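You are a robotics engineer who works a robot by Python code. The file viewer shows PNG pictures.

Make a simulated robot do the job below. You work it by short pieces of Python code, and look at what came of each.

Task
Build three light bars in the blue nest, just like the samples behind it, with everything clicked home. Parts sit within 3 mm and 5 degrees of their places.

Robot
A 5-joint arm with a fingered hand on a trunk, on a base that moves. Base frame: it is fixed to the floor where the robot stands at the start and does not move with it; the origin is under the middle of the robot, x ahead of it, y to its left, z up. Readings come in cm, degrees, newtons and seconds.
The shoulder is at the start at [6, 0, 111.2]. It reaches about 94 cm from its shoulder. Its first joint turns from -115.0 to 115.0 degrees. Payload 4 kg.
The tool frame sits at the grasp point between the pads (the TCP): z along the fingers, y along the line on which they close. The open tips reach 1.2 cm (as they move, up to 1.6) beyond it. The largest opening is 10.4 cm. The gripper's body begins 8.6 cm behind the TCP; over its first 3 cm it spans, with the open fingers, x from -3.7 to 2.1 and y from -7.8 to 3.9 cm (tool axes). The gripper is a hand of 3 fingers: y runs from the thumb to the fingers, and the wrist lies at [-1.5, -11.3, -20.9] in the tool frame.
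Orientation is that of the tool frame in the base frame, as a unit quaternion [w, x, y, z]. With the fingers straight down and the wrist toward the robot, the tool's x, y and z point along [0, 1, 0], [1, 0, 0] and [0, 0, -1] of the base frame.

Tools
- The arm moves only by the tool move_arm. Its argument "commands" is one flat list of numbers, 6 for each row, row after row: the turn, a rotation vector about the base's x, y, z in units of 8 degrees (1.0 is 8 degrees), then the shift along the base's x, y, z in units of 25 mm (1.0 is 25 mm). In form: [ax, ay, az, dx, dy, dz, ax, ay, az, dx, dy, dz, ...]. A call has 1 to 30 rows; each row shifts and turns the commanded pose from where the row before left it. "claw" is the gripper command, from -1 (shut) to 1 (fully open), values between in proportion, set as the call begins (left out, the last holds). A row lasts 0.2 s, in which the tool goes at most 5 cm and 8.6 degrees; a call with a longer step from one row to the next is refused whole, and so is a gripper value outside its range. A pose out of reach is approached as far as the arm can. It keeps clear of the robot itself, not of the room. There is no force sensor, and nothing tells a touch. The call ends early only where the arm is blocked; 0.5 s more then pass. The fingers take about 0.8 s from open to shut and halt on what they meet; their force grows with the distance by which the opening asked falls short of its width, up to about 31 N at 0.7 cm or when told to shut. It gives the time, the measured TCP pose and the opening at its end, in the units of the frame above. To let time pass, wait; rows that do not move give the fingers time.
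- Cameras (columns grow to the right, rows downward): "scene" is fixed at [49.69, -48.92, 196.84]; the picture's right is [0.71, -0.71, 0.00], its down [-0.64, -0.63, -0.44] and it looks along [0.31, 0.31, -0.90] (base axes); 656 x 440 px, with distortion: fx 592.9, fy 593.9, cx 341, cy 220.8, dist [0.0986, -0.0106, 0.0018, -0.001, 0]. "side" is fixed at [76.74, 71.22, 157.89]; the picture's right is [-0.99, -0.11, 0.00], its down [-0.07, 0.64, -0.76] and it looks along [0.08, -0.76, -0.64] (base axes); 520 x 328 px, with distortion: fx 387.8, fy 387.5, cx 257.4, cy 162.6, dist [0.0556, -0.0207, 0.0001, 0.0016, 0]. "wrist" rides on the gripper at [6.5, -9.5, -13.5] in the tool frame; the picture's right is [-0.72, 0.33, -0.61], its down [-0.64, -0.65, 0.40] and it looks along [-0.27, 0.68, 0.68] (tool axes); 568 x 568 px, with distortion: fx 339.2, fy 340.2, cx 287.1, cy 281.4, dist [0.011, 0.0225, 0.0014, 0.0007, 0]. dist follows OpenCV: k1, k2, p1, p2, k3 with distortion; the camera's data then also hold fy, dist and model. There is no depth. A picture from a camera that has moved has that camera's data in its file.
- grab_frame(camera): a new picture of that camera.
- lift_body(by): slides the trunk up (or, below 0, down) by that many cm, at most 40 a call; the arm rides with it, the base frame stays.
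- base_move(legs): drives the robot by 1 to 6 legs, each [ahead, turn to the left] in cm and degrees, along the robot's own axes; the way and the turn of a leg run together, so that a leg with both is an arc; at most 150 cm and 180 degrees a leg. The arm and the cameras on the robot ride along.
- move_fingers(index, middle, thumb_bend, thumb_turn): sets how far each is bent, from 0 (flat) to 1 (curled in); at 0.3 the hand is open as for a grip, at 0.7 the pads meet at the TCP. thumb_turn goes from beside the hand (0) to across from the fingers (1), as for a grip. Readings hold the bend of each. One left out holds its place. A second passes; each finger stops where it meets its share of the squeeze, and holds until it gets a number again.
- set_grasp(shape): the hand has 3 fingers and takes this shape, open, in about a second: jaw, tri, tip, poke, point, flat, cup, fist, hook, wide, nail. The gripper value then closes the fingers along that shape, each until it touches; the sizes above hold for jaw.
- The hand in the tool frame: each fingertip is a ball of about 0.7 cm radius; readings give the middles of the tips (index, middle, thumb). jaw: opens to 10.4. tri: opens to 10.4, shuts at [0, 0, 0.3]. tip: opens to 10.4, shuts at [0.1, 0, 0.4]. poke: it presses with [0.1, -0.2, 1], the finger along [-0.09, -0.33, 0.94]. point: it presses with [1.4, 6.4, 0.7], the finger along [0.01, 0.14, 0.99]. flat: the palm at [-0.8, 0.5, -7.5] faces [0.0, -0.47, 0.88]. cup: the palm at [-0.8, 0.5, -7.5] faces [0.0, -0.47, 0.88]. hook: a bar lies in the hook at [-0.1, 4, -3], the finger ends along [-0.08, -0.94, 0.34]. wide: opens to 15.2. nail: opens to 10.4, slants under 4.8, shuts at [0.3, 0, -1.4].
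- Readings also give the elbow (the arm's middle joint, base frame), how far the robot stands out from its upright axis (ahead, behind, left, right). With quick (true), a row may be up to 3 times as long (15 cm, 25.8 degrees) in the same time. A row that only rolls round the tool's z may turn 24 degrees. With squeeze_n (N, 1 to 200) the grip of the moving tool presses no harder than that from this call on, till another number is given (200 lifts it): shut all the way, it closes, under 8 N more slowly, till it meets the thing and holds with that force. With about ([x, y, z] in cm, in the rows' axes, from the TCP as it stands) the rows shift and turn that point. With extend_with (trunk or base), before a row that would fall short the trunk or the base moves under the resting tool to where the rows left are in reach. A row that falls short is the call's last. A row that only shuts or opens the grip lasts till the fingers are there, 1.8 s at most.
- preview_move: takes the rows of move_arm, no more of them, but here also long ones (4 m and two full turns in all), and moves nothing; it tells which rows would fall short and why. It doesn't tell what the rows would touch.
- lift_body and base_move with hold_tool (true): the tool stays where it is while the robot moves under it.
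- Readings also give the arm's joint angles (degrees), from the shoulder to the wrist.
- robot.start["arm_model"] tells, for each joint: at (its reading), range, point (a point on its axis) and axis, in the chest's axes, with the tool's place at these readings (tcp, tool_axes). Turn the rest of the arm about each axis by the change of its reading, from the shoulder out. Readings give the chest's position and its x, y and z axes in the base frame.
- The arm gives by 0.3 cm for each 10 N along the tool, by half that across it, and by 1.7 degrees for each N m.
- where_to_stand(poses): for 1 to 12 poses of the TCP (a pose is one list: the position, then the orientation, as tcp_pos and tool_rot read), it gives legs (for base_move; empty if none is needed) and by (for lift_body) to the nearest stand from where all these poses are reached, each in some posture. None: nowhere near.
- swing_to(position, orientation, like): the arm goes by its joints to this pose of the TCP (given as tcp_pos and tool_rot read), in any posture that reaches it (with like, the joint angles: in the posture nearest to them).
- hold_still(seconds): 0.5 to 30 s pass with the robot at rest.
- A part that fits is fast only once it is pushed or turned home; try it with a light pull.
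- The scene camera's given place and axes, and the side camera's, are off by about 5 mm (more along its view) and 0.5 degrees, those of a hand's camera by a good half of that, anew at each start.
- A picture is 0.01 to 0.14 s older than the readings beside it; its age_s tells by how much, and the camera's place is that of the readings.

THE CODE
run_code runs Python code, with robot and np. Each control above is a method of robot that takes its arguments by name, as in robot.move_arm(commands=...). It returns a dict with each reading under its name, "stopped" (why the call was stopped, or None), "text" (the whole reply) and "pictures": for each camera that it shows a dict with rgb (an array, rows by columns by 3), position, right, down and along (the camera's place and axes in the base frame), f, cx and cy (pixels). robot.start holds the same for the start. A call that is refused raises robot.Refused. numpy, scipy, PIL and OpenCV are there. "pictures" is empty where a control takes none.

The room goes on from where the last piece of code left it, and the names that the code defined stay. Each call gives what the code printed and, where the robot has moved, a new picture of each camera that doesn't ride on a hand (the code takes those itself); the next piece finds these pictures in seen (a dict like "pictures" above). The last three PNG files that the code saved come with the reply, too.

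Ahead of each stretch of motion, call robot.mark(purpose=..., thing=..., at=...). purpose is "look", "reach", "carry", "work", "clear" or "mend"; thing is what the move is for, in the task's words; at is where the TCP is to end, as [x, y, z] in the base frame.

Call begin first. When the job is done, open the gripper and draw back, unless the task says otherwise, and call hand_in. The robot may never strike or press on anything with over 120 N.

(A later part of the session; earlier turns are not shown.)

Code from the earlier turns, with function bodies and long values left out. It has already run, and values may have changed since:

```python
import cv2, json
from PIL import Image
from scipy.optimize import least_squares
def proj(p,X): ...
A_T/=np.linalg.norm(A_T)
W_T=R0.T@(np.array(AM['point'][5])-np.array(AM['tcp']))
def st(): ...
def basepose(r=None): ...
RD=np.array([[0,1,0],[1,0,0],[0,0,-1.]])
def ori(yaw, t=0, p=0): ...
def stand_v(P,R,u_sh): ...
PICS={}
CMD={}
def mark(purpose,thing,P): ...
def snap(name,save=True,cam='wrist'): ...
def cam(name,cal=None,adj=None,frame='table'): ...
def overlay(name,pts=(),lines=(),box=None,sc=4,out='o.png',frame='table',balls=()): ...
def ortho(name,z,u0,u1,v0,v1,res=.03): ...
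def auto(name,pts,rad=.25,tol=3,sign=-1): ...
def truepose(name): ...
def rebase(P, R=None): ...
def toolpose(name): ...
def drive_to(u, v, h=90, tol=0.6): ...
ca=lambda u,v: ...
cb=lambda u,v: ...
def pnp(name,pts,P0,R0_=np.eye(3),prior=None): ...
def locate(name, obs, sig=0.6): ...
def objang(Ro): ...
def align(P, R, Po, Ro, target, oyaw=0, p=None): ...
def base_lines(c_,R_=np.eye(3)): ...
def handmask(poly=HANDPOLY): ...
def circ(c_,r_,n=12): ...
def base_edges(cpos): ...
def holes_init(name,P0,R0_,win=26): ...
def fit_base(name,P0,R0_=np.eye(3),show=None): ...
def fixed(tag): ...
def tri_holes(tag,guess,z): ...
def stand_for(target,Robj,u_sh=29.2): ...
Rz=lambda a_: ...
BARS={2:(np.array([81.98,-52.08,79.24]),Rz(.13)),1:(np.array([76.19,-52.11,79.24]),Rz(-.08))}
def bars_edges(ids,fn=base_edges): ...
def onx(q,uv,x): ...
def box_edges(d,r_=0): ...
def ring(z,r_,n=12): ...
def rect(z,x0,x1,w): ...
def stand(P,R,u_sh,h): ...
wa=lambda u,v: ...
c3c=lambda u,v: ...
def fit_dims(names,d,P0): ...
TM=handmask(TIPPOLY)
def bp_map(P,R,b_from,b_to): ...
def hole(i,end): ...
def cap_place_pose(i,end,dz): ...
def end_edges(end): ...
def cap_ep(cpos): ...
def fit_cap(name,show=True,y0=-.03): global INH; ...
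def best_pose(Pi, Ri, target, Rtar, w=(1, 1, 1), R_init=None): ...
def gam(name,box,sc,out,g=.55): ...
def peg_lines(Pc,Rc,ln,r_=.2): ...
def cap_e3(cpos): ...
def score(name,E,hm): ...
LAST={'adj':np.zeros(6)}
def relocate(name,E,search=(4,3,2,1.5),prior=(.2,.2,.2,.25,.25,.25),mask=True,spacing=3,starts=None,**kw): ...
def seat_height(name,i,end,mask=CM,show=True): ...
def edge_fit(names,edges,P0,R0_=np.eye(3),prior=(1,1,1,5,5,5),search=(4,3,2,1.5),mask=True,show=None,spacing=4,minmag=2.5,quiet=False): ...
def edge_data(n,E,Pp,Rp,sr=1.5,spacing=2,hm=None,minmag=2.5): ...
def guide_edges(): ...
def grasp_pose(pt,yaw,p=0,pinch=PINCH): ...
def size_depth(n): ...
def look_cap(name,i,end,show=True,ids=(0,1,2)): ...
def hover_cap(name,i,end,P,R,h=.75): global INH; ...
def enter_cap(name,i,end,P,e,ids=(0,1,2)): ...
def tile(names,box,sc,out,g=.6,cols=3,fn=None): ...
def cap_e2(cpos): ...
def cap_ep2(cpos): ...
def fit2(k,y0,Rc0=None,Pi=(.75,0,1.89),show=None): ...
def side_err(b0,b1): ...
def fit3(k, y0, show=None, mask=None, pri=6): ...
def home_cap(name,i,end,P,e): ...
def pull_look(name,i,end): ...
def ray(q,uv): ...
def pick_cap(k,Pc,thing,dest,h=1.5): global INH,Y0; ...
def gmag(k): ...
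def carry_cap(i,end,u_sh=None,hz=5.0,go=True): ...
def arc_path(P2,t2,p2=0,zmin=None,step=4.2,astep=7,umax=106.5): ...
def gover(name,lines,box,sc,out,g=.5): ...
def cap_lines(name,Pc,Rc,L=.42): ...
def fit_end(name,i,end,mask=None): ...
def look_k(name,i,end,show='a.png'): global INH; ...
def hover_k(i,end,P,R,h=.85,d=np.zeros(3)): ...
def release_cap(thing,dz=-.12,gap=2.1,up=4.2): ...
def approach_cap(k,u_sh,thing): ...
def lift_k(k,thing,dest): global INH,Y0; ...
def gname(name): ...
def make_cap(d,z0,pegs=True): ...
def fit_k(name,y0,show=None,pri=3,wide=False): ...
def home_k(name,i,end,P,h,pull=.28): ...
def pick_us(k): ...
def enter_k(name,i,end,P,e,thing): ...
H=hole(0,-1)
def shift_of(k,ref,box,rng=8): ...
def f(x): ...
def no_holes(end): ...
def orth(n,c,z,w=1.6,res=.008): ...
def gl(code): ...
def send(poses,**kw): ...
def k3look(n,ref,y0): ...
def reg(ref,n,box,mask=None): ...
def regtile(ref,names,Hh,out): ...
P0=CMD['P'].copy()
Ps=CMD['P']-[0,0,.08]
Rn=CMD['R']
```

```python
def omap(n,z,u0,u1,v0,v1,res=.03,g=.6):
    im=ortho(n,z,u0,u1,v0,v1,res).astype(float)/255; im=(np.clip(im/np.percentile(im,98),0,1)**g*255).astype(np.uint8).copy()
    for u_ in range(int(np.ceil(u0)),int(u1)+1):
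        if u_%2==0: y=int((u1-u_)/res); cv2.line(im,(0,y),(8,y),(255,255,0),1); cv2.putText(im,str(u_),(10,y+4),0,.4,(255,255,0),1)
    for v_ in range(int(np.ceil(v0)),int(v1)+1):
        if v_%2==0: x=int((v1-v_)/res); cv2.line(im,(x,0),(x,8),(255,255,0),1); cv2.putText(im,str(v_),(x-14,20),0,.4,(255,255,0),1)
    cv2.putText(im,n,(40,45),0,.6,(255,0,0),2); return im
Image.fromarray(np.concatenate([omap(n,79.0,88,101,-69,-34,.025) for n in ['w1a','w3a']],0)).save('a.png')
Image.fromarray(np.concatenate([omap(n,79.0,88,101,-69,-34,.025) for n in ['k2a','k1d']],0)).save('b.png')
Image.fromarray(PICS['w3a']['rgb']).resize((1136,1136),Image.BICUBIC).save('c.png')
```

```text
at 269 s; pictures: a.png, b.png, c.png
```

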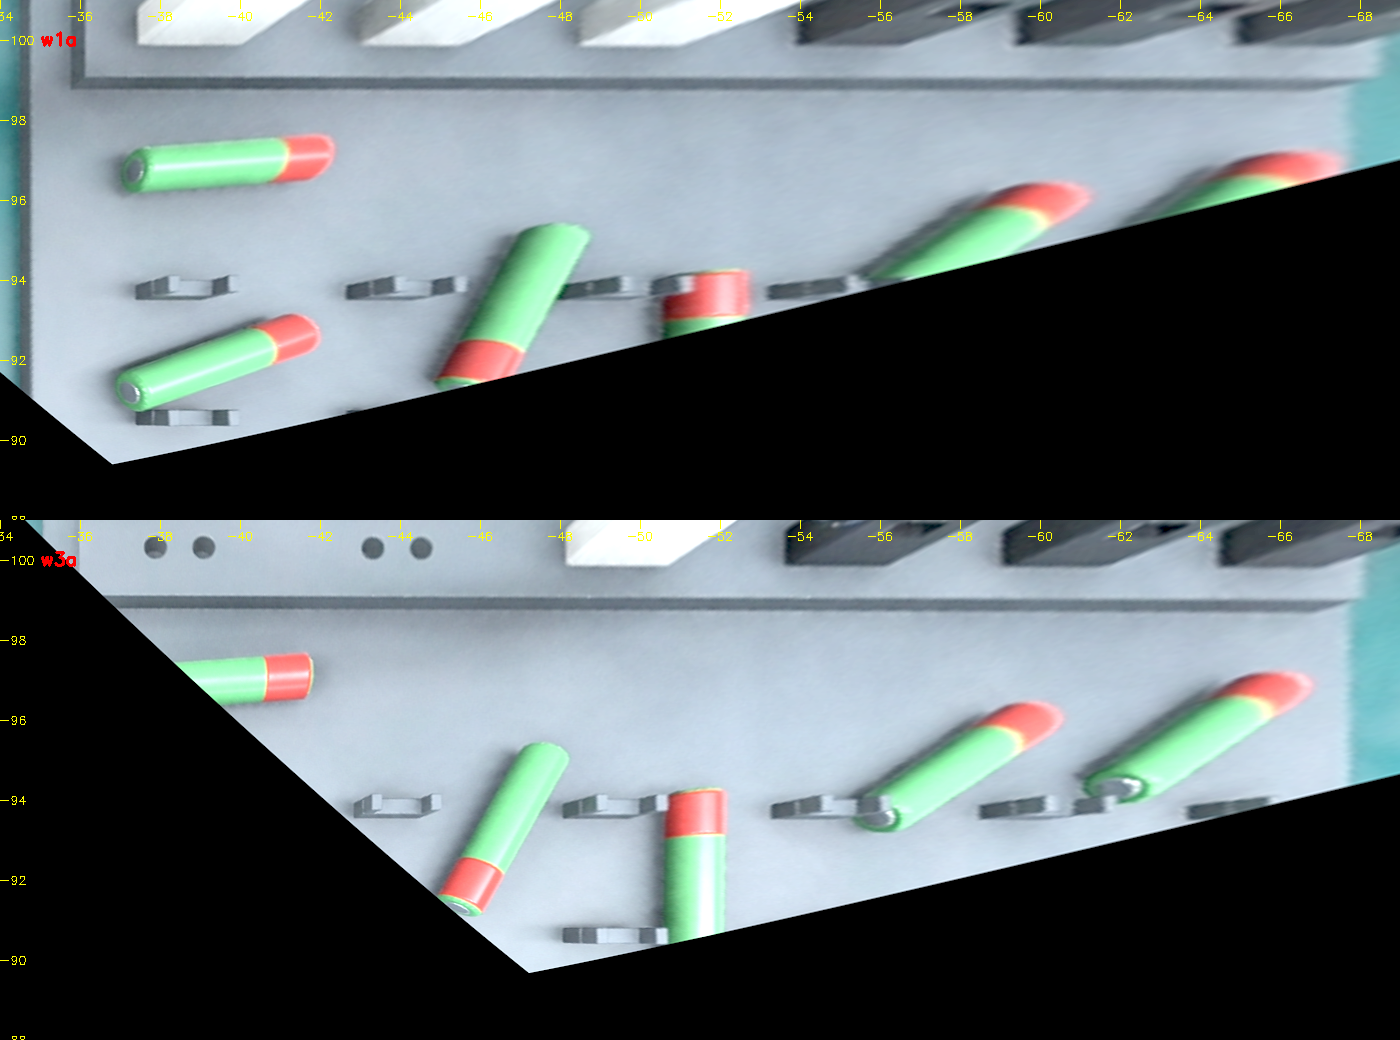

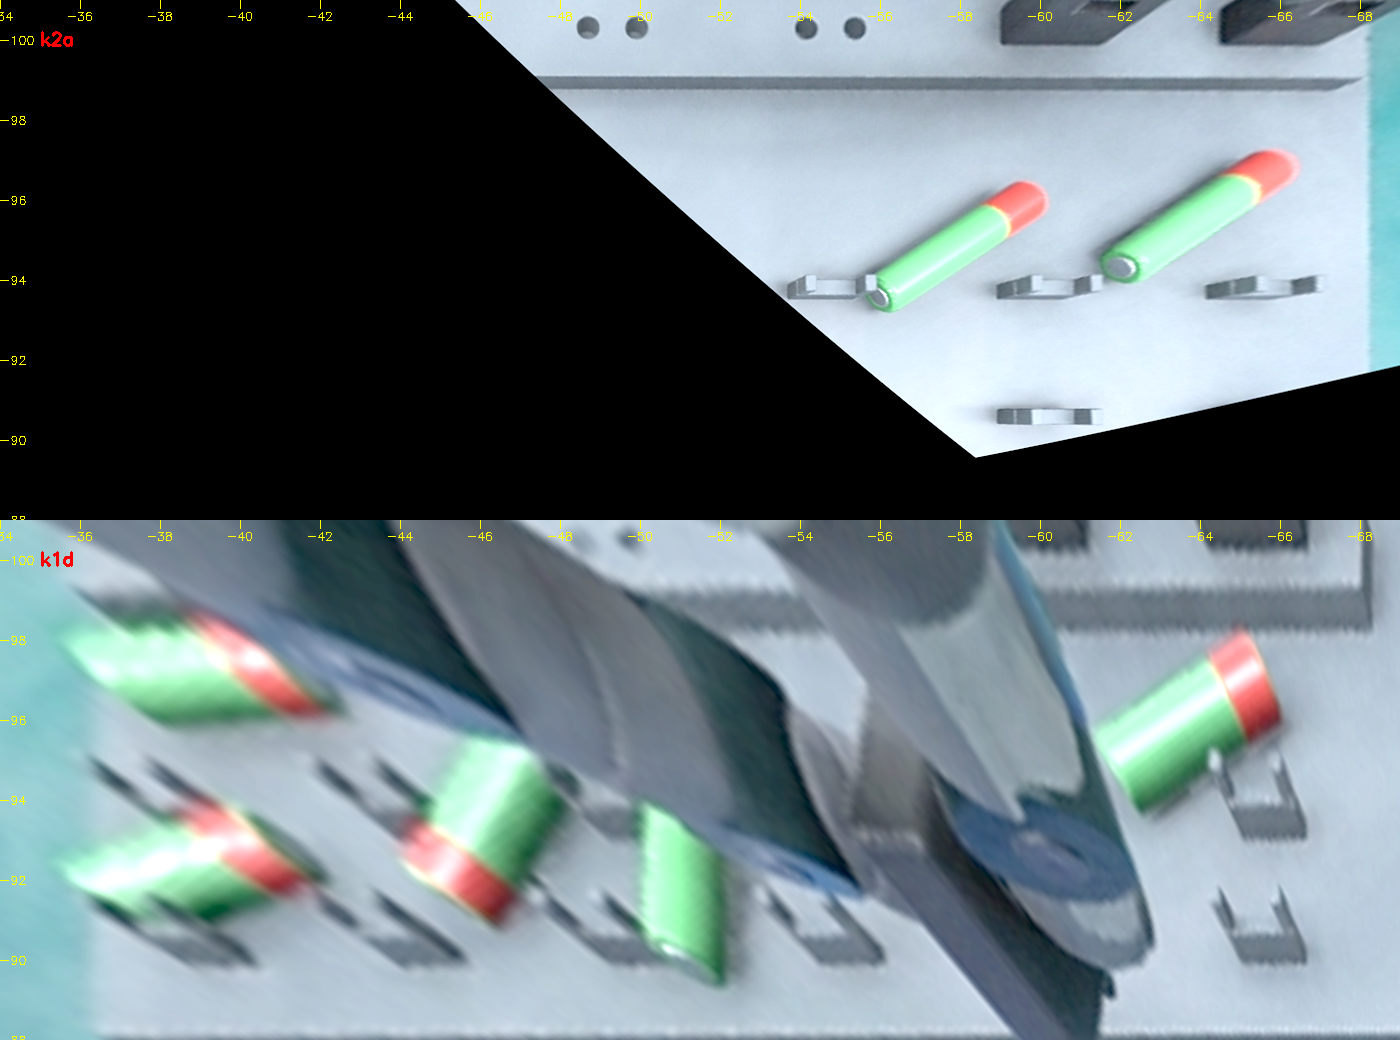

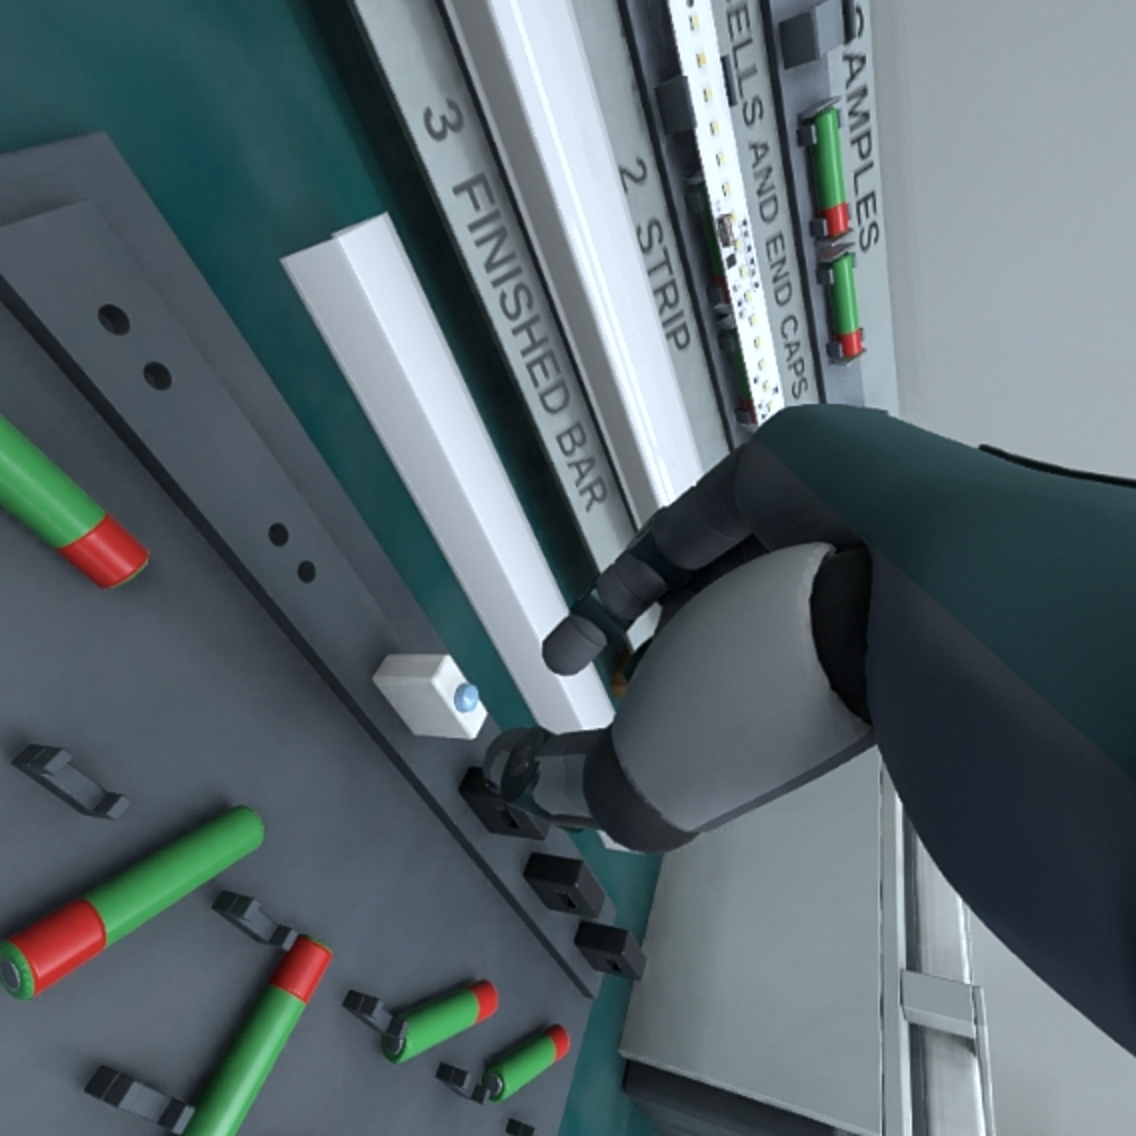

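```python
CELL=dict(r=.525,L=4.4,band=-1.08)
def cell_e(cpos,full=True):
    r_,L=CELL['r'],CELL['L']; d_=np.hypot(cpos[0],cpos[2]); a0=np.arctan2(cpos[2],cpos[0]); da=np.arccos(r_/d_); E=[]
    pt=lambda a,y,rr=r_:[rr*np.cos(a),y,rr*np.sin(a)]
    for s_ in (-1,1): E.append(np.array([pt(a0+s_*da,-L/2+.2),pt(a0+s_*da,L/2-.2)]))
    aa=np.linspace(-1.2,1.2,9)
    E.append(np.array([pt(a0+a,CELL['band']) for a in aa]))
    for s_ in (-1,1):
        vis=cpos[1]*s_>L/2
        E.append(np.array([pt(a0+a+(np.pi if vis else 0),s_*(L/2-.03),r_-.03) for a in aa]))
    return E
C_INIT={1:(96.95,-39.35,3),2:(92.05,-39.2,20),3:(93.4,-46.5,-117),4:(92.1,-51.3,90),5:(94.9,-57.7,33),6:(95.7,-63.8,33)}
views={1:['w1a','w1b','w2a','w2b'],2:['w1a','w1b','w1c'],3:['w2a','w3a','w3b','w3c'],4:['w3a','k1a','k1b','k1c'],5:['w3a','k1a','k2a','k2b'],6:['k1a','k2a','k3a','k3b']}
CELLS={}
for c,(u_,v_,g_) in C_INIT.items():
    res=[]
    for n in views[c]:
        try:
            Pq,Rq=edge_fit(n,cell_e,[u_,v_,79.03],Rz(g_),prior=(.5,.5,.005,.05,.05,8),mask=TM,spacing=2,search=(8,4,2,1.5),quiet=True); res.append(np.r_[Pq[:2],objang(Rq)[0]])
        except Exception as ex: print(n,ex)
    print(c,np.round(res,2).tolist()); CELLS[c]=np.median(res,0)
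def cell_lines(n,Pq,Rq): return [Pq+l@Rq.T for l in cell_e(Rq.T@(cam(n)['position']-Pq))]
def cradle(u_,v_,z=78.5,w=.85,pw=.27,t=.2,h=.75,fl=.2):
    prof=np.array([[-w,0],[-w,h],[-w+pw,h],[-w+pw,fl],[w-pw,fl],[w-pw,h],[w,h],[w,0],[-w,0]])
    return [np.c_[np.full(9,u_+s_*t),v_+prof[:,0],z+prof[:,1]] for s_ in (-1,1)]
n='w3a'; L=sum([cell_lines(n,np.r_[CELLS[c][:2],79.03],Rz(CELLS[c][2])) for c in CELLS],[])+sum([cradle(u_,v_) for u_ in (90.6,93.8) for v_ in -38.5-5.4*np.arange(6)],[])
overlay(n,lines=L,box=(0,350,300,568),sc=5,out='a.png')
```

```text
1 [[96.91, -39.55, 3.67], [96.97, -39.56, 3.8], [96.98, -39.45, 3.42], [96.9, -39.48, 3.7]]
2 [[92.06, -39.15, 19.68], [91.98, -39.27, 19.6], [92.03, -39.16, 19.71]]
3 [[93.27, -46.54, -119.03], [93.25, -46.52, -119.44], [93.27, -46.51, -119.14], [93.27, -46.54, -119.36]]
4 [[91.97, -51.27, 88.78], [91.95, -51.29, 89.16], [92.15, -51.31, 82.75], [91.98, -51.31, 89.0]]
5 [[94.79, -57.7, 33.08], [94.78, -57.73, 33.28], [94.8, -57.79, 33.39], [94.76, -57.66, 33.2]]
6 [[95.53, -63.75, 33.77], [95.54, -63.8, 33.88], [95.61, -63.83, 33.73], [95.61, -63.73, 33.76]]
at 269 s; pictures: a.png
```

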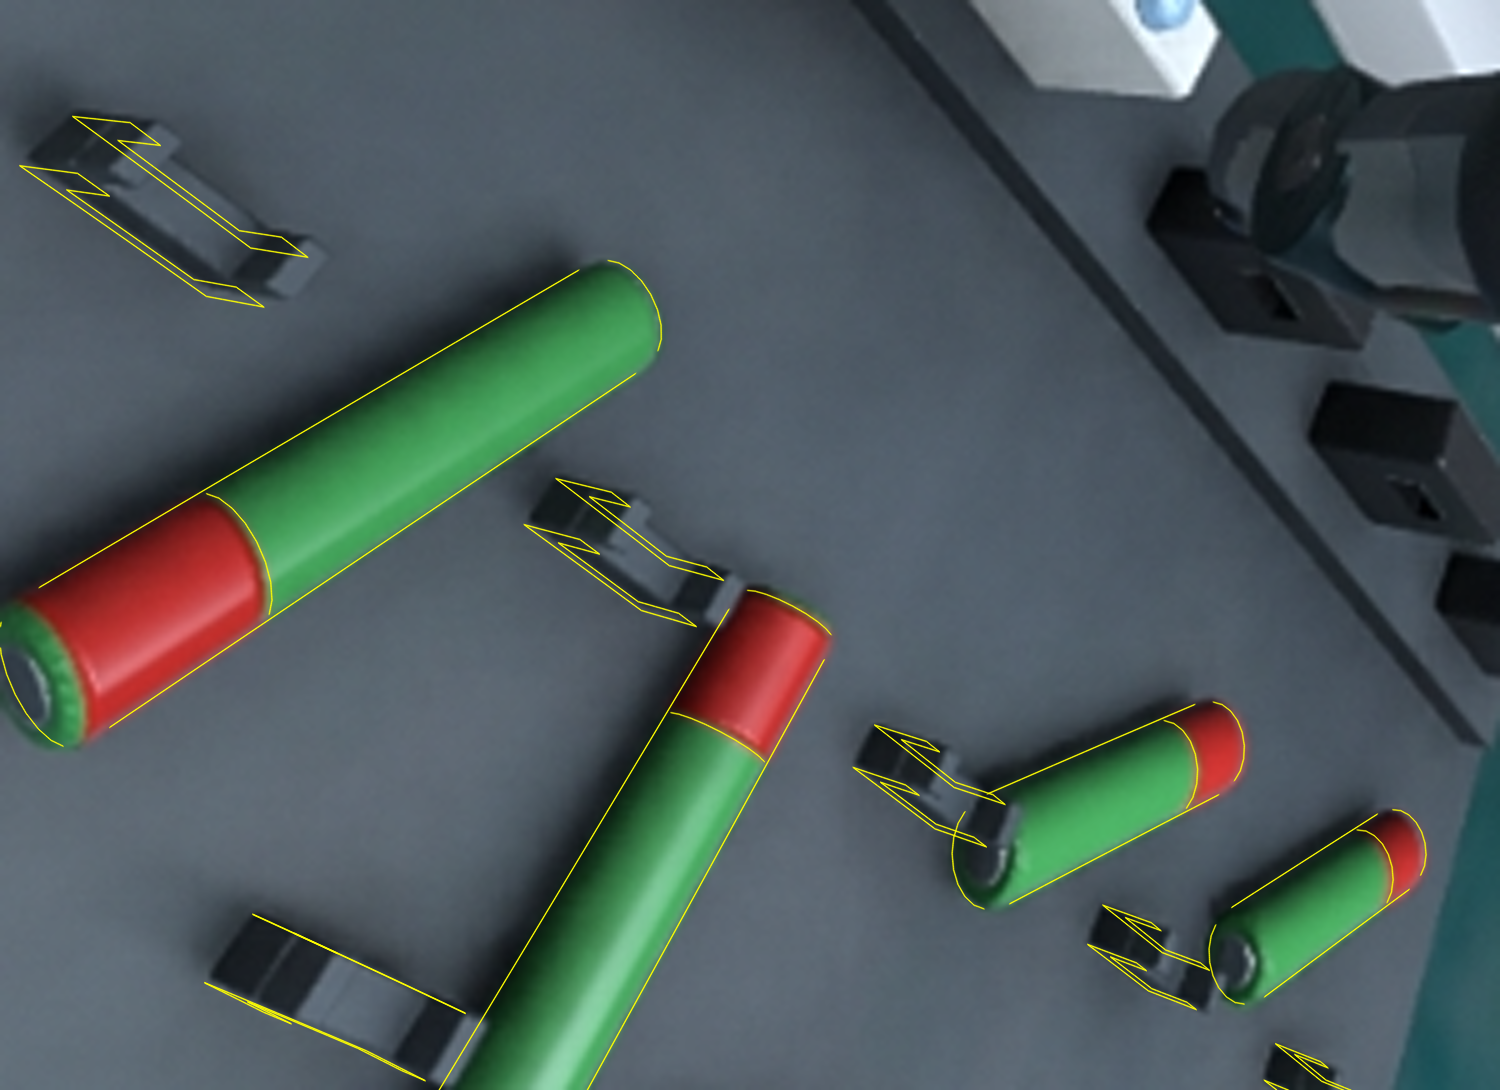

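```python
res=[]
for n in PICS:
    if PICS[n]['cam']=='wrist' and not n.endswith('_g') and n!='k3n':
        q=cam(n)
        for i in range(3):
            X=np.array([BARS[i][0]+[0,v_,.4] for v_ in (2.8,-1.9,-6.5)]); uv=proj(q,X); dd=(X-q['position'])@q['along']
            ok=(uv>10).all(1)&(uv<558).all(1)&(dd>3); ok[ok]&=TM[uv[ok,1].astype(int),uv[ok,0].astype(int)]==0
            if ok.all(): res.append((np.linalg.norm(X[1]-q['position']).round(1),n,i,np.round(q['position']-X[1]).tolist(),uv[1].round().tolist()))
for x in sorted(res)[:25]: print(x)
print(list(PICS)[:70])
```

```text
(np.float64(17.0), 'r1', 1, [-4.0, 9.0, 14.0], [263.0, 497.0])
(np.float64(17.1), 'c3', 1, [-4.0, 9.0, 14.0], [260.0, 495.0])
(np.float64(17.1), 'c7', 0, [-4.0, 9.0, 14.0], [273.0, 500.0])
(np.float64(17.1), 'r6', 0, [-4.0, 9.0, 14.0], [272.0, 500.0])
(np.float64(17.2), 'r4', 1, [-3.0, 9.0, 14.0], [270.0, 496.0])
(np.float64(17.2), 'r5', 1, [-3.0, 9.0, 14.0], [270.0, 497.0])
(np.float64(17.3), 'r2', 1, [-4.0, 9.0, 14.0], [258.0, 495.0])
(np.float64(17.5), 'r3', 1, [-4.0, 9.0, 15.0], [255.0, 497.0])
(np.float64(17.6), 'c6', 0, [-4.0, 9.0, 14.0], [281.0, 507.0])
(np.float64(20.1), 'c5', 0, [-4.0, 9.0, 17.0], [234.0, 505.0])
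(np.float64(20.5), 'c2', 1, [-4.0, 9.0, 18.0], [223.0, 488.0])
(np.float64(21.0), 'c4', 0, [-4.0, 11.0, 18.0], [250.0, 505.0])
(np.float64(24.5), 'k1f', 0, [-1.0, -23.0, 9.0], [278.0, 50.0])
(np.float64(24.5), 'k1g', 0, [-1.0, -23.0, 9.0], [274.0, 52.0])
(np.float64(24.9), 'k1e', 0, [-1.0, -23.0, 10.0], [267.0, 55.0])
(np.float64(25.4), 'k1f', 1, [-7.0, -23.0, 9.0], [300.0, 149.0])
(np.float64(25.4), 'k1g', 1, [-7.0, -23.0, 9.0], [297.0, 149.0])
(np.float64(25.8), 'k1e', 1, [-7.0, -23.0, 10.0], [290.0, 151.0])
(np.float64(26.0), 'k2i', 0, [-7.0, -23.0, 10.0], [297.0, 161.0])
(np.float64(26.1), 'k2h', 0, [-7.0, -23.0, 10.0], [299.0, 162.0])
(np.float64(26.3), 'k1d', 0, [-2.0, -22.0, 14.0], [177.0, 79.0])
(np.float64(26.3), 'k2g', 0, [-7.0, -23.0, 11.0], [294.0, 162.0])
(np.float64(26.4), 'k2f', 0, [-7.0, -23.0, 11.0], [290.0, 162.0])
(np.float64(26.6), 'k2e', 0, [-7.0, -24.0, 10.0], [282.0, 166.0])
(np.float64(26.7), 'k1h', 0, [-1.0, -23.0, 14.0], [209.0, 69.0])
['turn1', 'rack1', 'scene0', 'side0', 'rack2', 'g1', 'c1', 'c2', 'c3', 'r1', 'r2', 'r3', 'r4', 'r5', 'rack3', 'g2', 'c4', 'f1scene', 'f1side', 'rack4', 'g3', 'g4', 'c5', 'c6', 'c7', 'r6', 'rack5', 'g5', 'g6', 'c8', 'c9', 'r7', 'f2scene', 'f2side', 'w1a', 'w1b', 'w1c', 'w1d', 'w1e', 'w1f', 'f3scene', 'f3side', 'w1f_g', 'w1g', 'w1h', 'w1i', 'w1j', 'w1k', 'w1l', 'w1m', 'w2a', 'w2b', 'w2c', 'w2d', 'w2e', 'w2f', 'w2g', 'w2h', 'w2i', 'w2j', 'w2k', 'w3a', 'w3b', 'w3c', 'w3d', 'w3e', 'w3f', 'w3g', 'w3h', 'w3i']
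at 269 s; pictures: none, as the robot has not moved
```

```python
gam('r5',(170,390,370,568),6,'a.png'); gam('k1f',(240,10,350,190),7,'b.png'); gam('w3a',(390,40,450,190),8,'c.png')
```

```text
at 269 s; pictures: a.png, b.png, c.png
```

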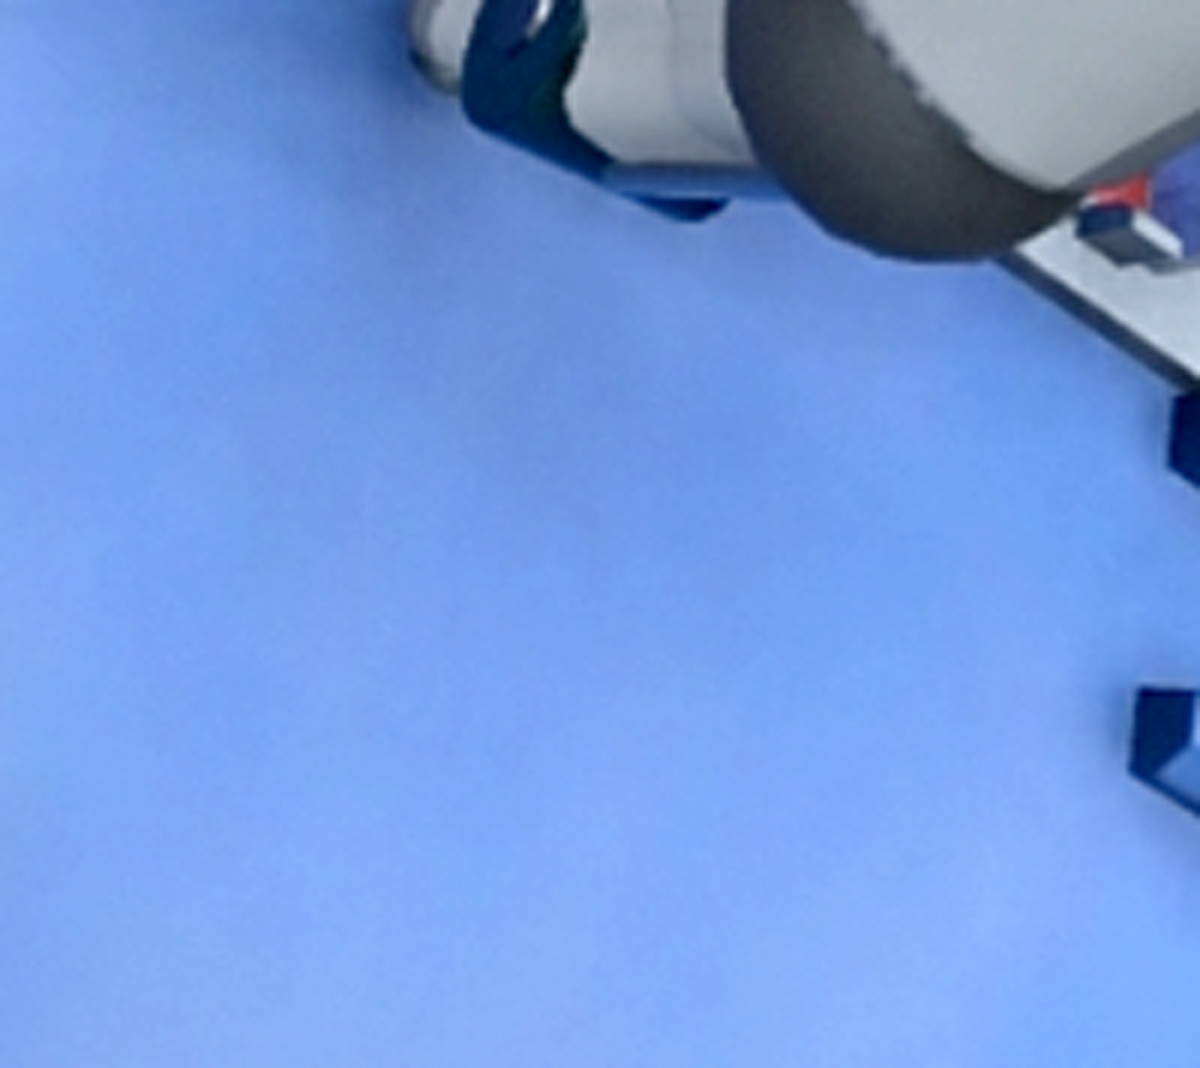

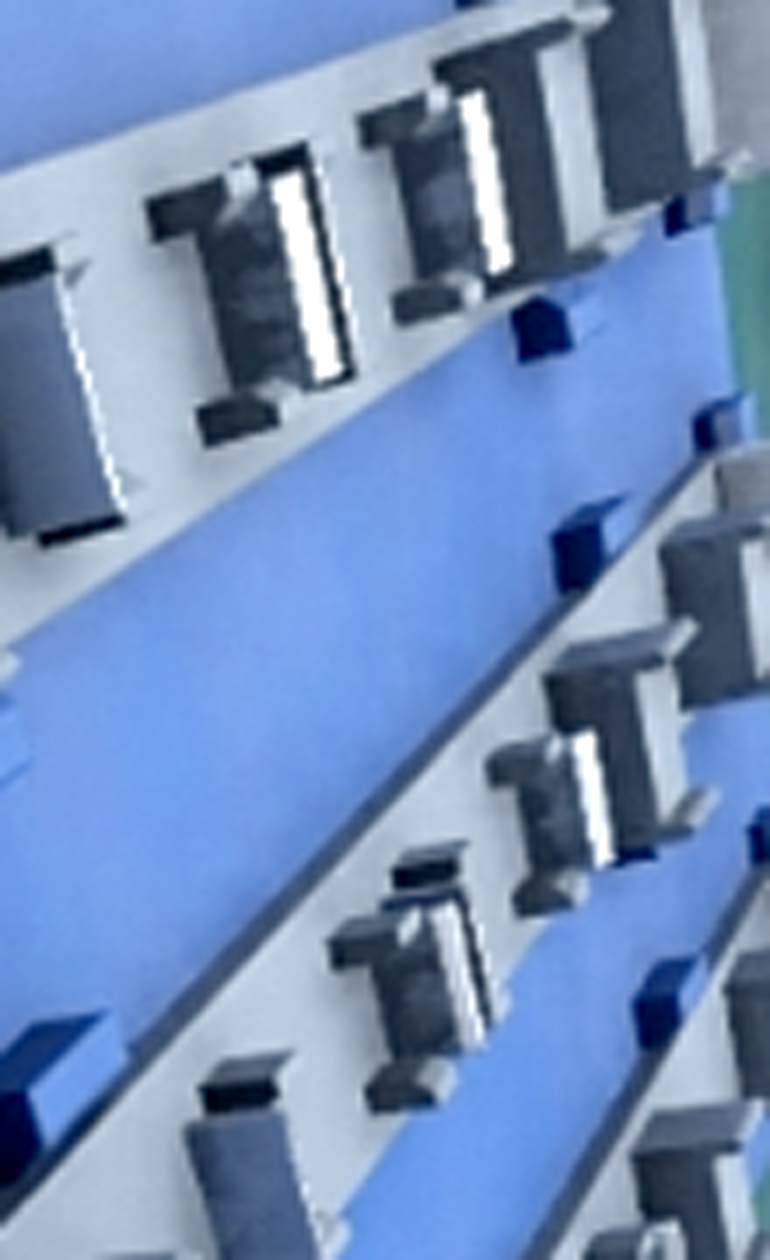

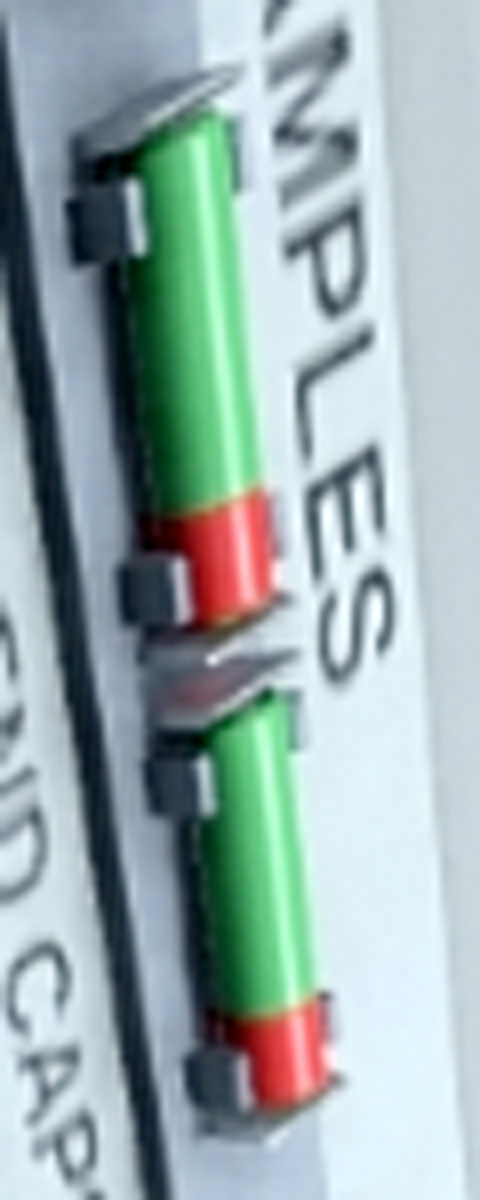

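```python
def bx3(u0,u1,v0,v1,z0,z1):
    return [np.array([[u0,v0,z],[u1,v0,z],[u1,v1,z],[u0,v1,z],[u0,v0,z]]) for z in (z0,z1)]+[np.array([[u,v,z0],[u,v,z1]]) for u in (u0,u1) for v in (v0,v1)]
def holder(vc,pu=(.58,.85),pv=(1.45,2.05),ph=.6,ev=(2.27,2.42),ew=.65,eh=.8):
    L=[]
    for s_ in (-1,1):
        for t_ in (-1,1): L+=bx3(t_*pu[0],t_*pu[1],vc+s_*pv[0],vc+s_*pv[1],0,ph)
        L+=bx3(-ew,ew,vc+s_*ev[0],vc+s_*ev[1],0,eh)
    return L
def barL(i,L): return [BARS[i][0]+np.array(l)@BARS[i][1].T for l in L]
gover('k1d',barL(0,holder(.8)+holder(-4.4))+barL(1,holder(.8)+holder(-4.4)),(120,20,280,200),7,'a.png',g=.7)
gam('k1d',(120,20,280,200),7,'b.png')
Image.fromarray(np.concatenate([np.array(Image.fromarray(PICS[n]['rgb']).resize((700,700),Image.BICUBIC)) for n in ['rack4','r7']],1)).save('c.png')
```

```text
at 269 s; pictures: a.png, b.png, c.png
```

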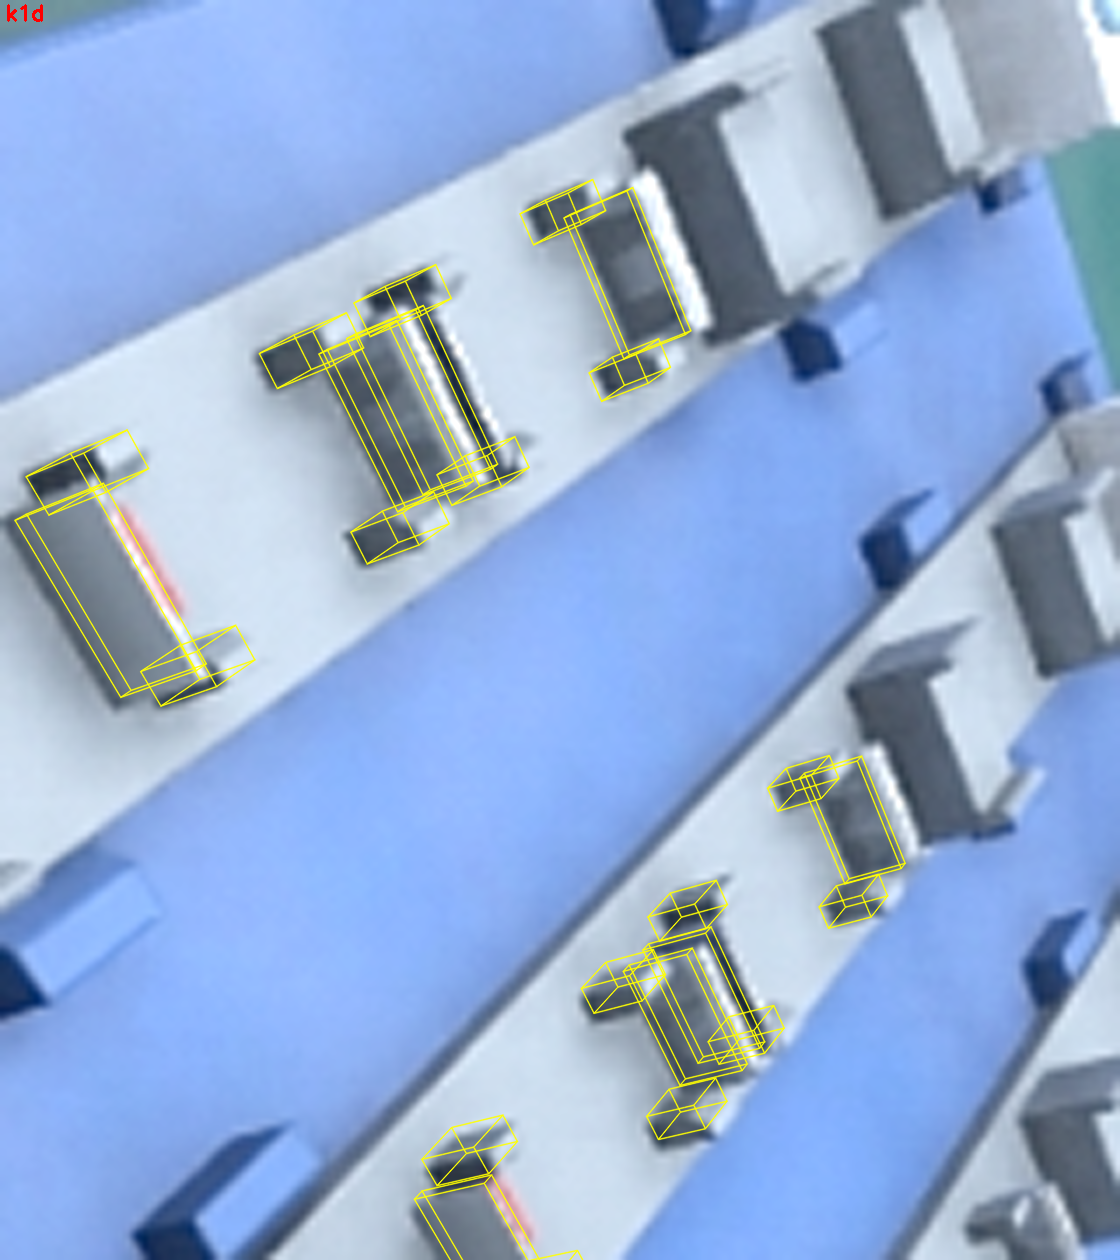

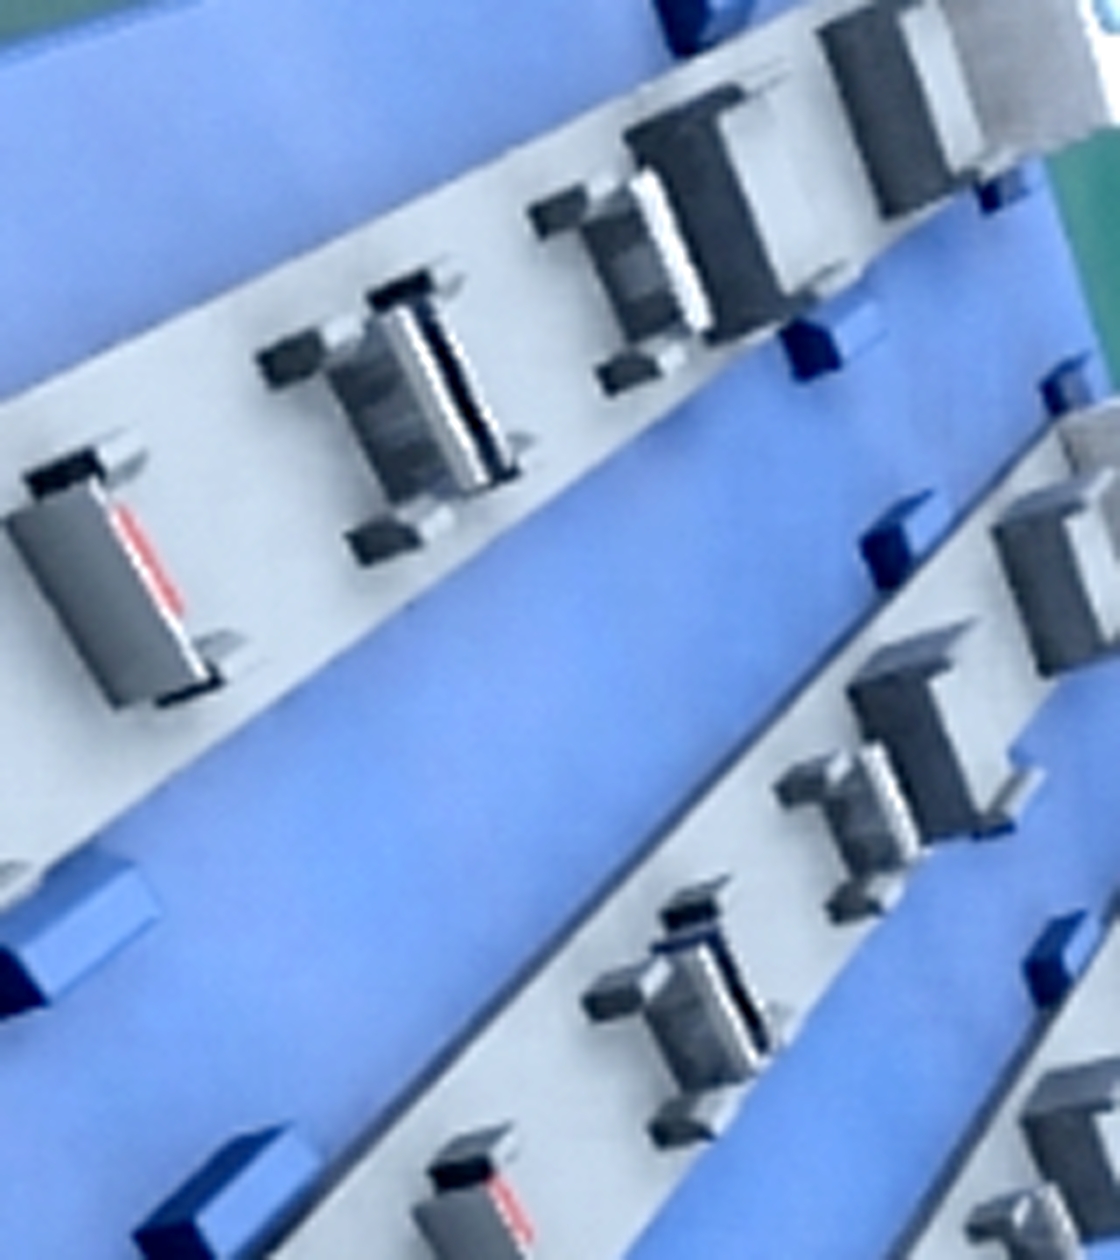

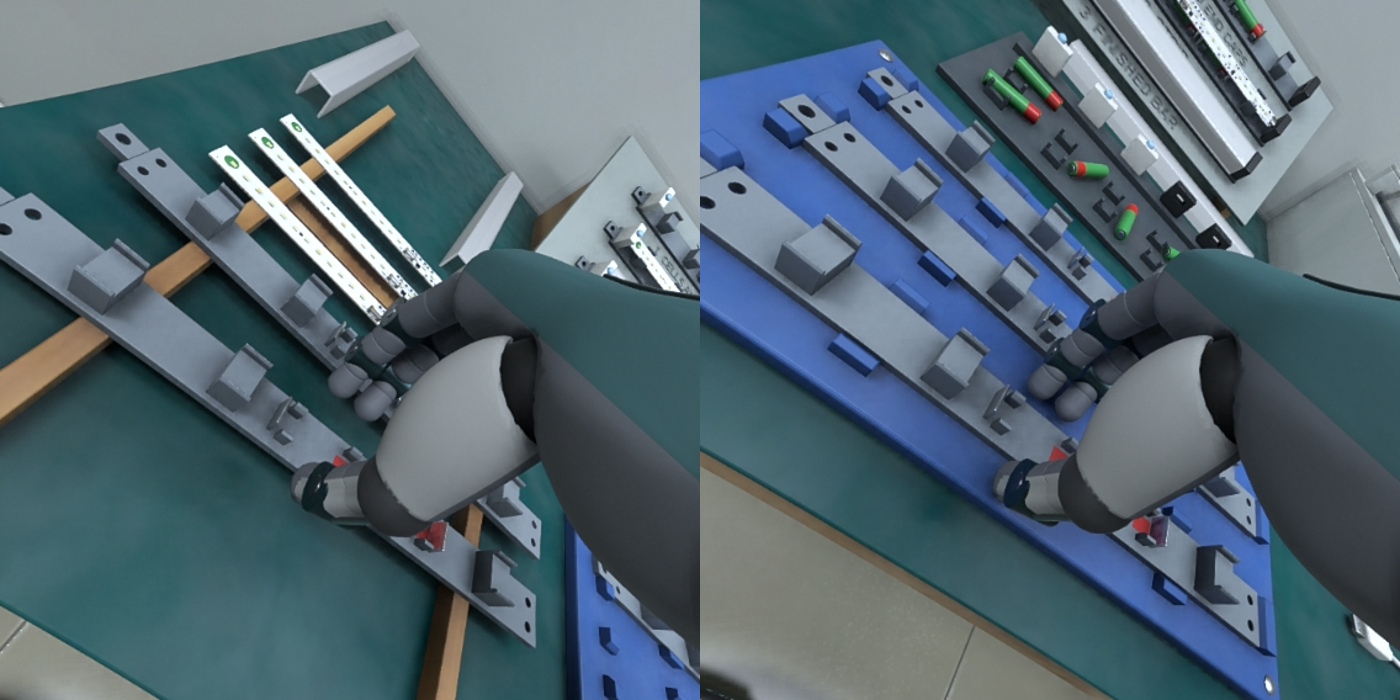

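```python
BOXES=[]
for u_ in (90.6,93.8):
    for v_ in -38.5-5.4*np.arange(6):
        for s_ in (-1,1): BOXES.append(([u_-.2,v_+s_*.69-.13,78.5],[u_+.2,v_+s_*.69+.13,79.55]))
        BOXES.append(([u_-.2,v_-.8,78.5],[u_+.2,v_+.8,78.8]))
BOXES.append(([99.0,-68,78.5],[101.7,-35.7,79.15])); BLO=np.array([b[0] for b in BOXES]); BHI=np.array([b[1] for b in BOXES])
def clearance(C,yaw,t,oi,ot,others=(),p=0):
    # C pinch point; oi, ot: distance of index and thumb balls from it
    Rg=ori(yaw,t,p); out=[]
    for y_,d_,r_ in ((oi,[0,.707,-.707],.76),(-ot,[0,-.47,-.88],.8)):
        S_=C+(np.array([0,y_,0])+np.linspace(0,2.2,12)[:,None]*np.array(d_))@Rg.T
        D_=np.linalg.norm(np.maximum(np.maximum(BLO[None]-S_[:,None],S_[:,None]-BHI[None]),0),axis=2).min()
        for c in others:
            a_=Rz(CELLS[c][2])@[0,1,0]; w_=S_-np.r_[CELLS[c][:2],79.03]; D_=min(D_,np.linalg.norm(w_-np.clip(w_@a_,-2,2)[:,None]*a_,axis=1).min()-.525)
        out.append(D_-r_)
    return np.array(out)
for c,tt,flip in ((1,0,0),(2,0,0),(2,-20,0),(2,20,0),(3,0,1),(3,-12,1),(4,-32,0),(5,0,0),(6,0,0)):
    u_,v_,g_=CELLS[c]; a_=Rz(g_)@[0,-1,0]; rows=[]
    for s_ in np.arange(-1.5,1.6,.3):
        for sk in (-20,-10,0,10):
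            C=np.array([u_,v_,79.3])+s_*a_; o_=1.225/np.cos(np.radians(sk))+.27
            cl=clearance(C,g_+180*flip+sk,tt,o_,o_,[k_ for k_ in CELLS if k_!=c]); rows.append((round(s_,1),sk,cl.round(2).tolist()))
    print('cell',c,'t',tt)
    for sk in (0,-10,-20,10):
        print('  skew',sk,[(s_,min(cl)) for s_,k_,cl in rows if k_==sk and min(cl)>-.1])
```

```text
cell 1 t 0
  skew 0 []
  skew -10 []
  skew -20 []
  skew 10 []
cell 2 t 0
  skew 0 [(np.float64(1.5), -0.07)]
  skew -10 [(np.float64(1.2), -0.06), (np.float64(1.5), 0.23)]
  skew -20 [(np.float64(1.2), 0.17), (np.float64(1.5), 0.45)]
  skew 10 []
cell 2 t -20
  skew 0 []
  skew -10 [(np.float64(1.5), 0.14)]
  skew -20 [(np.float64(1.2), 0.02), (np.float64(1.5), 0.29)]
  skew 10 []
cell 2 t 20
  skew 0 [(np.float64(1.5), -0.01)]
  skew -10 [(np.float64(1.2), -0.04), (np.float64(1.5), 0.24)]
  skew -20 [(np.float64(1.2), 0.17), (np.float64(1.5), 0.46)]
  skew 10 []
cell 3 t 0
  skew 0 [(np.float64(1.5), 0.04)]
  skew -10 [(np.float64(-0.6), 0.1), (np.float64(-0.3), 0.12)]
  skew -20 [(np.float64(-0.9), 0.08), (np.float64(-0.6), 0.38), (np.float64(-0.3), 0.42), (np.float64(0.0), 0.14)]
  skew 10 [(np.float64(1.2), 0.05), (np.float64(1.5), 0.31)]
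cell 3 t -12
  skew 0 [(np.float64(1.5), 0.09)]
  skew -10 [(np.float64(-0.6), 0.1), (np.float64(-0.3), 0.06)]
  skew -20 [(np.float64(-0.9), 0.08), (np.float64(-0.6), 0.38), (np.float64(-0.3), 0.38), (np.float64(0.0), 0.09)]
  skew 10 [(np.float64(1.2), 0.1), (np.float64(1.5), 0.32)]
cell 4 t -32
  skew 0 [(np.float64(-0.3), -0.07), (np.float64(0.0), 0.16), (np.float64(0.3), 0.4), (np.float64(0.6), 0.24), (np.float64(0.9), -0.06)]
  skew -10 [(np.float64(-0.6), 0.01), (np.float64(-0.3), 0.08), (np.float64(0.0), 0.14), (np.float64(0.3), 0.25), (np.float64(0.6), -0.02)]
  skew -20 [(np.float64(-0.9), 0.08), (np.float64(-0.6), 0.18), (np.float64(-0.3), 0.17), (np.float64(0.0), 0.17), (np.float64(0.3), -0.0)]
  skew 10 [(np.float64(0.3), 0.08), (np.float64(0.6), 0.29), (np.float64(0.9), 0.2)]
cell 5 t 0
  skew 0 [(np.float64(-1.5), 0.46), (np.float64(-1.2), 0.67), (np.float64(-0.9), 0.77), (np.float64(-0.6), 0.47), (np.float64(-0.3), 0.18)]
  skew -10 [(np.float64(-1.5), 0.64), (np.float64(-1.2), 0.87), (np.float64(-0.9), 1.06), (np.float64(-0.6), 0.76), (np.float64(-0.3), 0.47), (np.float64(0.0), 0.18)]
  skew -20 [(np.float64(-1.5), 0.84), (np.float64(-1.2), 1.05), (np.float64(-0.9), 1.19), (np.float64(-0.6), 1.04), (np.float64(-0.3), 0.74), (np.float64(0.0), 0.45), (np.float64(0.3), 0.17)]
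  skew 10 [(np.float64(-1.5), 0.31), (np.float64(-1.2), 0.48), (np.float64(-0.9), 0.48), (np.float64(-0.6), 0.19)]
cell 6 t 0
  skew 0 [(np.float64(-1.5), 0.44), (np.float64(-1.2), 0.17), (np.float64(-0.9), -0.08), (np.float64(0.9), 0.05), (np.float64(1.2), 0.06), (np.float64(1.5), 0.17)]
  skew -10 [(np.float64(-1.5), 0.73), (np.float64(-1.2), 0.44), (np.float64(-0.9), 0.17), (np.float64(-0.6), -0.08), (np.float64(1.2), 0.06), (np.float64(1.5), 0.06)]
  skew -20 [(np.float64(-1.5), 1.02), (np.float64(-1.2), 0.74), (np.float64(-0.9), 0.46), (np.float64(-0.6), 0.19), (np.float64(-0.3), -0.06), (np.float64(1.5), 0.05)]
  skew 10 [(np.float64(-1.5), 0.16), (np.float64(-1.2), -0.08), (np.float64(0.6), 0.05), (np.float64(0.9), 0.07), (np.float64(1.2), 0.19), (np.float64(1.5), 0.34)]
at 269 s; pictures: none, as the robot has not moved
```

```python
from scipy.optimize import minimize
import itertools, random, time
HV={'A':.85,'B':-4.42}
def seat(i,ab): return BARS[i][0]+BARS[i][1]@np.array([0,HV[ab],.525])
GR={1:(0,0,0),2:(1.15,-20,0),3:(-.45,-15,1),4:(.3,0,0),5:(-.6,0,0),6:(-.85,-13,0)}
def gpt(c): u_,v_,g_=CELLS[c]; return np.array([u_,v_,79.3])+GR[c][0]*Rz(g_)@[0,-1,0], (g_+180*GR[c][2]+GR[c][1]+180)%360-180
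def arc_end(b,L,th):
    a_=np.radians(b[2]+th/2); ch=L*np.sinc(np.radians(th)/2/np.pi); return np.array([b[0]+ch*np.cos(a_),b[1]+ch*np.sin(a_),b[2]+th])
def sh_of(b): return np.array([b[0]+6*np.cos(np.radians(b[2])),b[1]+6*np.sin(np.radians(b[2])),111.])
def fast_ori(yaw,t):
    cy,sy,ct,st_=np.cos(np.radians(yaw)),np.sin(np.radians(yaw)),np.cos(np.radians(t)),np.sin(np.radians(t))
    return np.array([[cy,-sy*ct,sy*st_],[sy,cy*ct,-cy*st_],[0,st_,ct]])@RD
def stand_terms(b,Pp,yaw,t):
    Rg=fast_ori(yaw,t); s_=sh_of(b); w=Pp+Rg@W_T-s_; a_=Rg@A_T; wr=np.hypot(w[0],w[1]); j1=(b[2]-np.degrees(np.arctan2(w[1],w[0]))+180)%360-180
    return [(w[0]*a_[1]-w[1]*a_[0])/wr*300, max(0,wr-66)*3, max(0,32-wr)*3, max(0,abs(j1)-106)*3, max(0,b[0]-40.5)*3, max(0,31-np.hypot(b[0]-70,b[1]-4))*3]
def plan(order,slots,b0,x0=None):
    n=len(order); tg=[(gpt(c),(seat(*s_)+[0,0,.3],180. if c==3 else 0.)) for c,s_ in zip(order,slots)]
    def f(x,full=False):
        b=b0; res=[]; out=[]
        for k_,(pk,pl) in enumerate(tg):
            t,L1,h1,L2,h2=x[5*k_:5*k_+5]; b1=arc_end(b,L1,h1); b=arc_end(b1,L2,h2)
            res+=stand_terms(b1,pk[0],pk[1],t)+stand_terms(b,pl[0],pl[1],t)+[t/12,L1/25,h1/12,L2/25,h2/12, max(0,8-abs(t))*(order[k_]==3)]
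            out.append((order[k_],slots[k_],round(t,1),np.round([L1,h1,L2,h2]).tolist(),b1.round(1).tolist(),b.round(1).tolist()))
        return out if full else np.array(res)
    if x0 is None:
        x0=[]; v_=b0[1]
        for c,(pk,pl) in zip(order,tg):
            t={4:-33,3:-12}.get(c,0); v1=stand_v(pk[0],fast_ori(pk[1],t),36)-6; v2=stand_v(pl[0],fast_ori(pl[1],t),36)-6; x0+=[t,v1-v_,0,v2-v1,0]; v_=v2
    o=least_squares(f,x0,max_nfev=40); return o.cost,f(o.x,True)
t0=time.time(); best=[]; slots_all=[(i,ab) for i in range(3) for ab in 'AB']
random.seed(1)
for it in range(60):
    if best and it>12:
        _,od,sl,_=min(best,key=lambda z:z[0]); od,sl=list(od),list(sl); a_,b_=random.sample(range(1,6),2)
        if random.random()<.5: od[a_],od[b_]=od[b_],od[a_]; sl[a_],sl[b_]=sl[b_],sl[a_]
        else: a_,b_=random.sample(range(6),2); sl[a_],sl[b_]=sl[b_],sl[a_]
    else:
        od=[5]+random.sample([1,2,3,4,6],5); sl=random.sample(slots_all,6)
    c_,out=plan(od,sl,basepose()); best.append((c_,od,sl,out))
    if time.time()-t0>100: break
c_,od,sl,out=min(best,key=lambda z:z[0]); print(c_,len(best))
for o_ in out: print(o_)
```

```text
27.621043034055237 60
(5, (1, 'B'), np.float64(2.0), [6.0, 3.0, 42.0, -2.0], [37.8, -107.0, 102.3], [29.5, -66.3, 100.7])
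(3, (0, 'B'), np.float64(-11.1), [-24.0, -3.0, 39.0, -6.0], [33.5, -90.3, 98.0], [30.2, -51.8, 91.7])
(1, (1, 'A'), np.float64(3.7), [-6.0, -4.0, -6.0, -1.0], [30.2, -57.4, 88.2], [30.0, -63.0, 87.1])
(6, (0, 'A'), np.float64(-5.7), [-22.0, 5.0, 33.0, 2.0], [29.8, -85.4, 92.2], [27.9, -52.4, 94.6])
(2, (2, 'A'), np.float64(13.5), [-16.0, -2.0, -8.0, 4.0], [28.9, -68.5, 92.9], [29.6, -76.5, 96.7])
(4, (2, 'B'), np.float64(-37.2), [-44.0, 16.0, 93.0, -45.0], [40.5, -118.6, 112.5], [40.6, -28.3, 67.4])
at 269 s; pictures: none, as the robot has not moved
```

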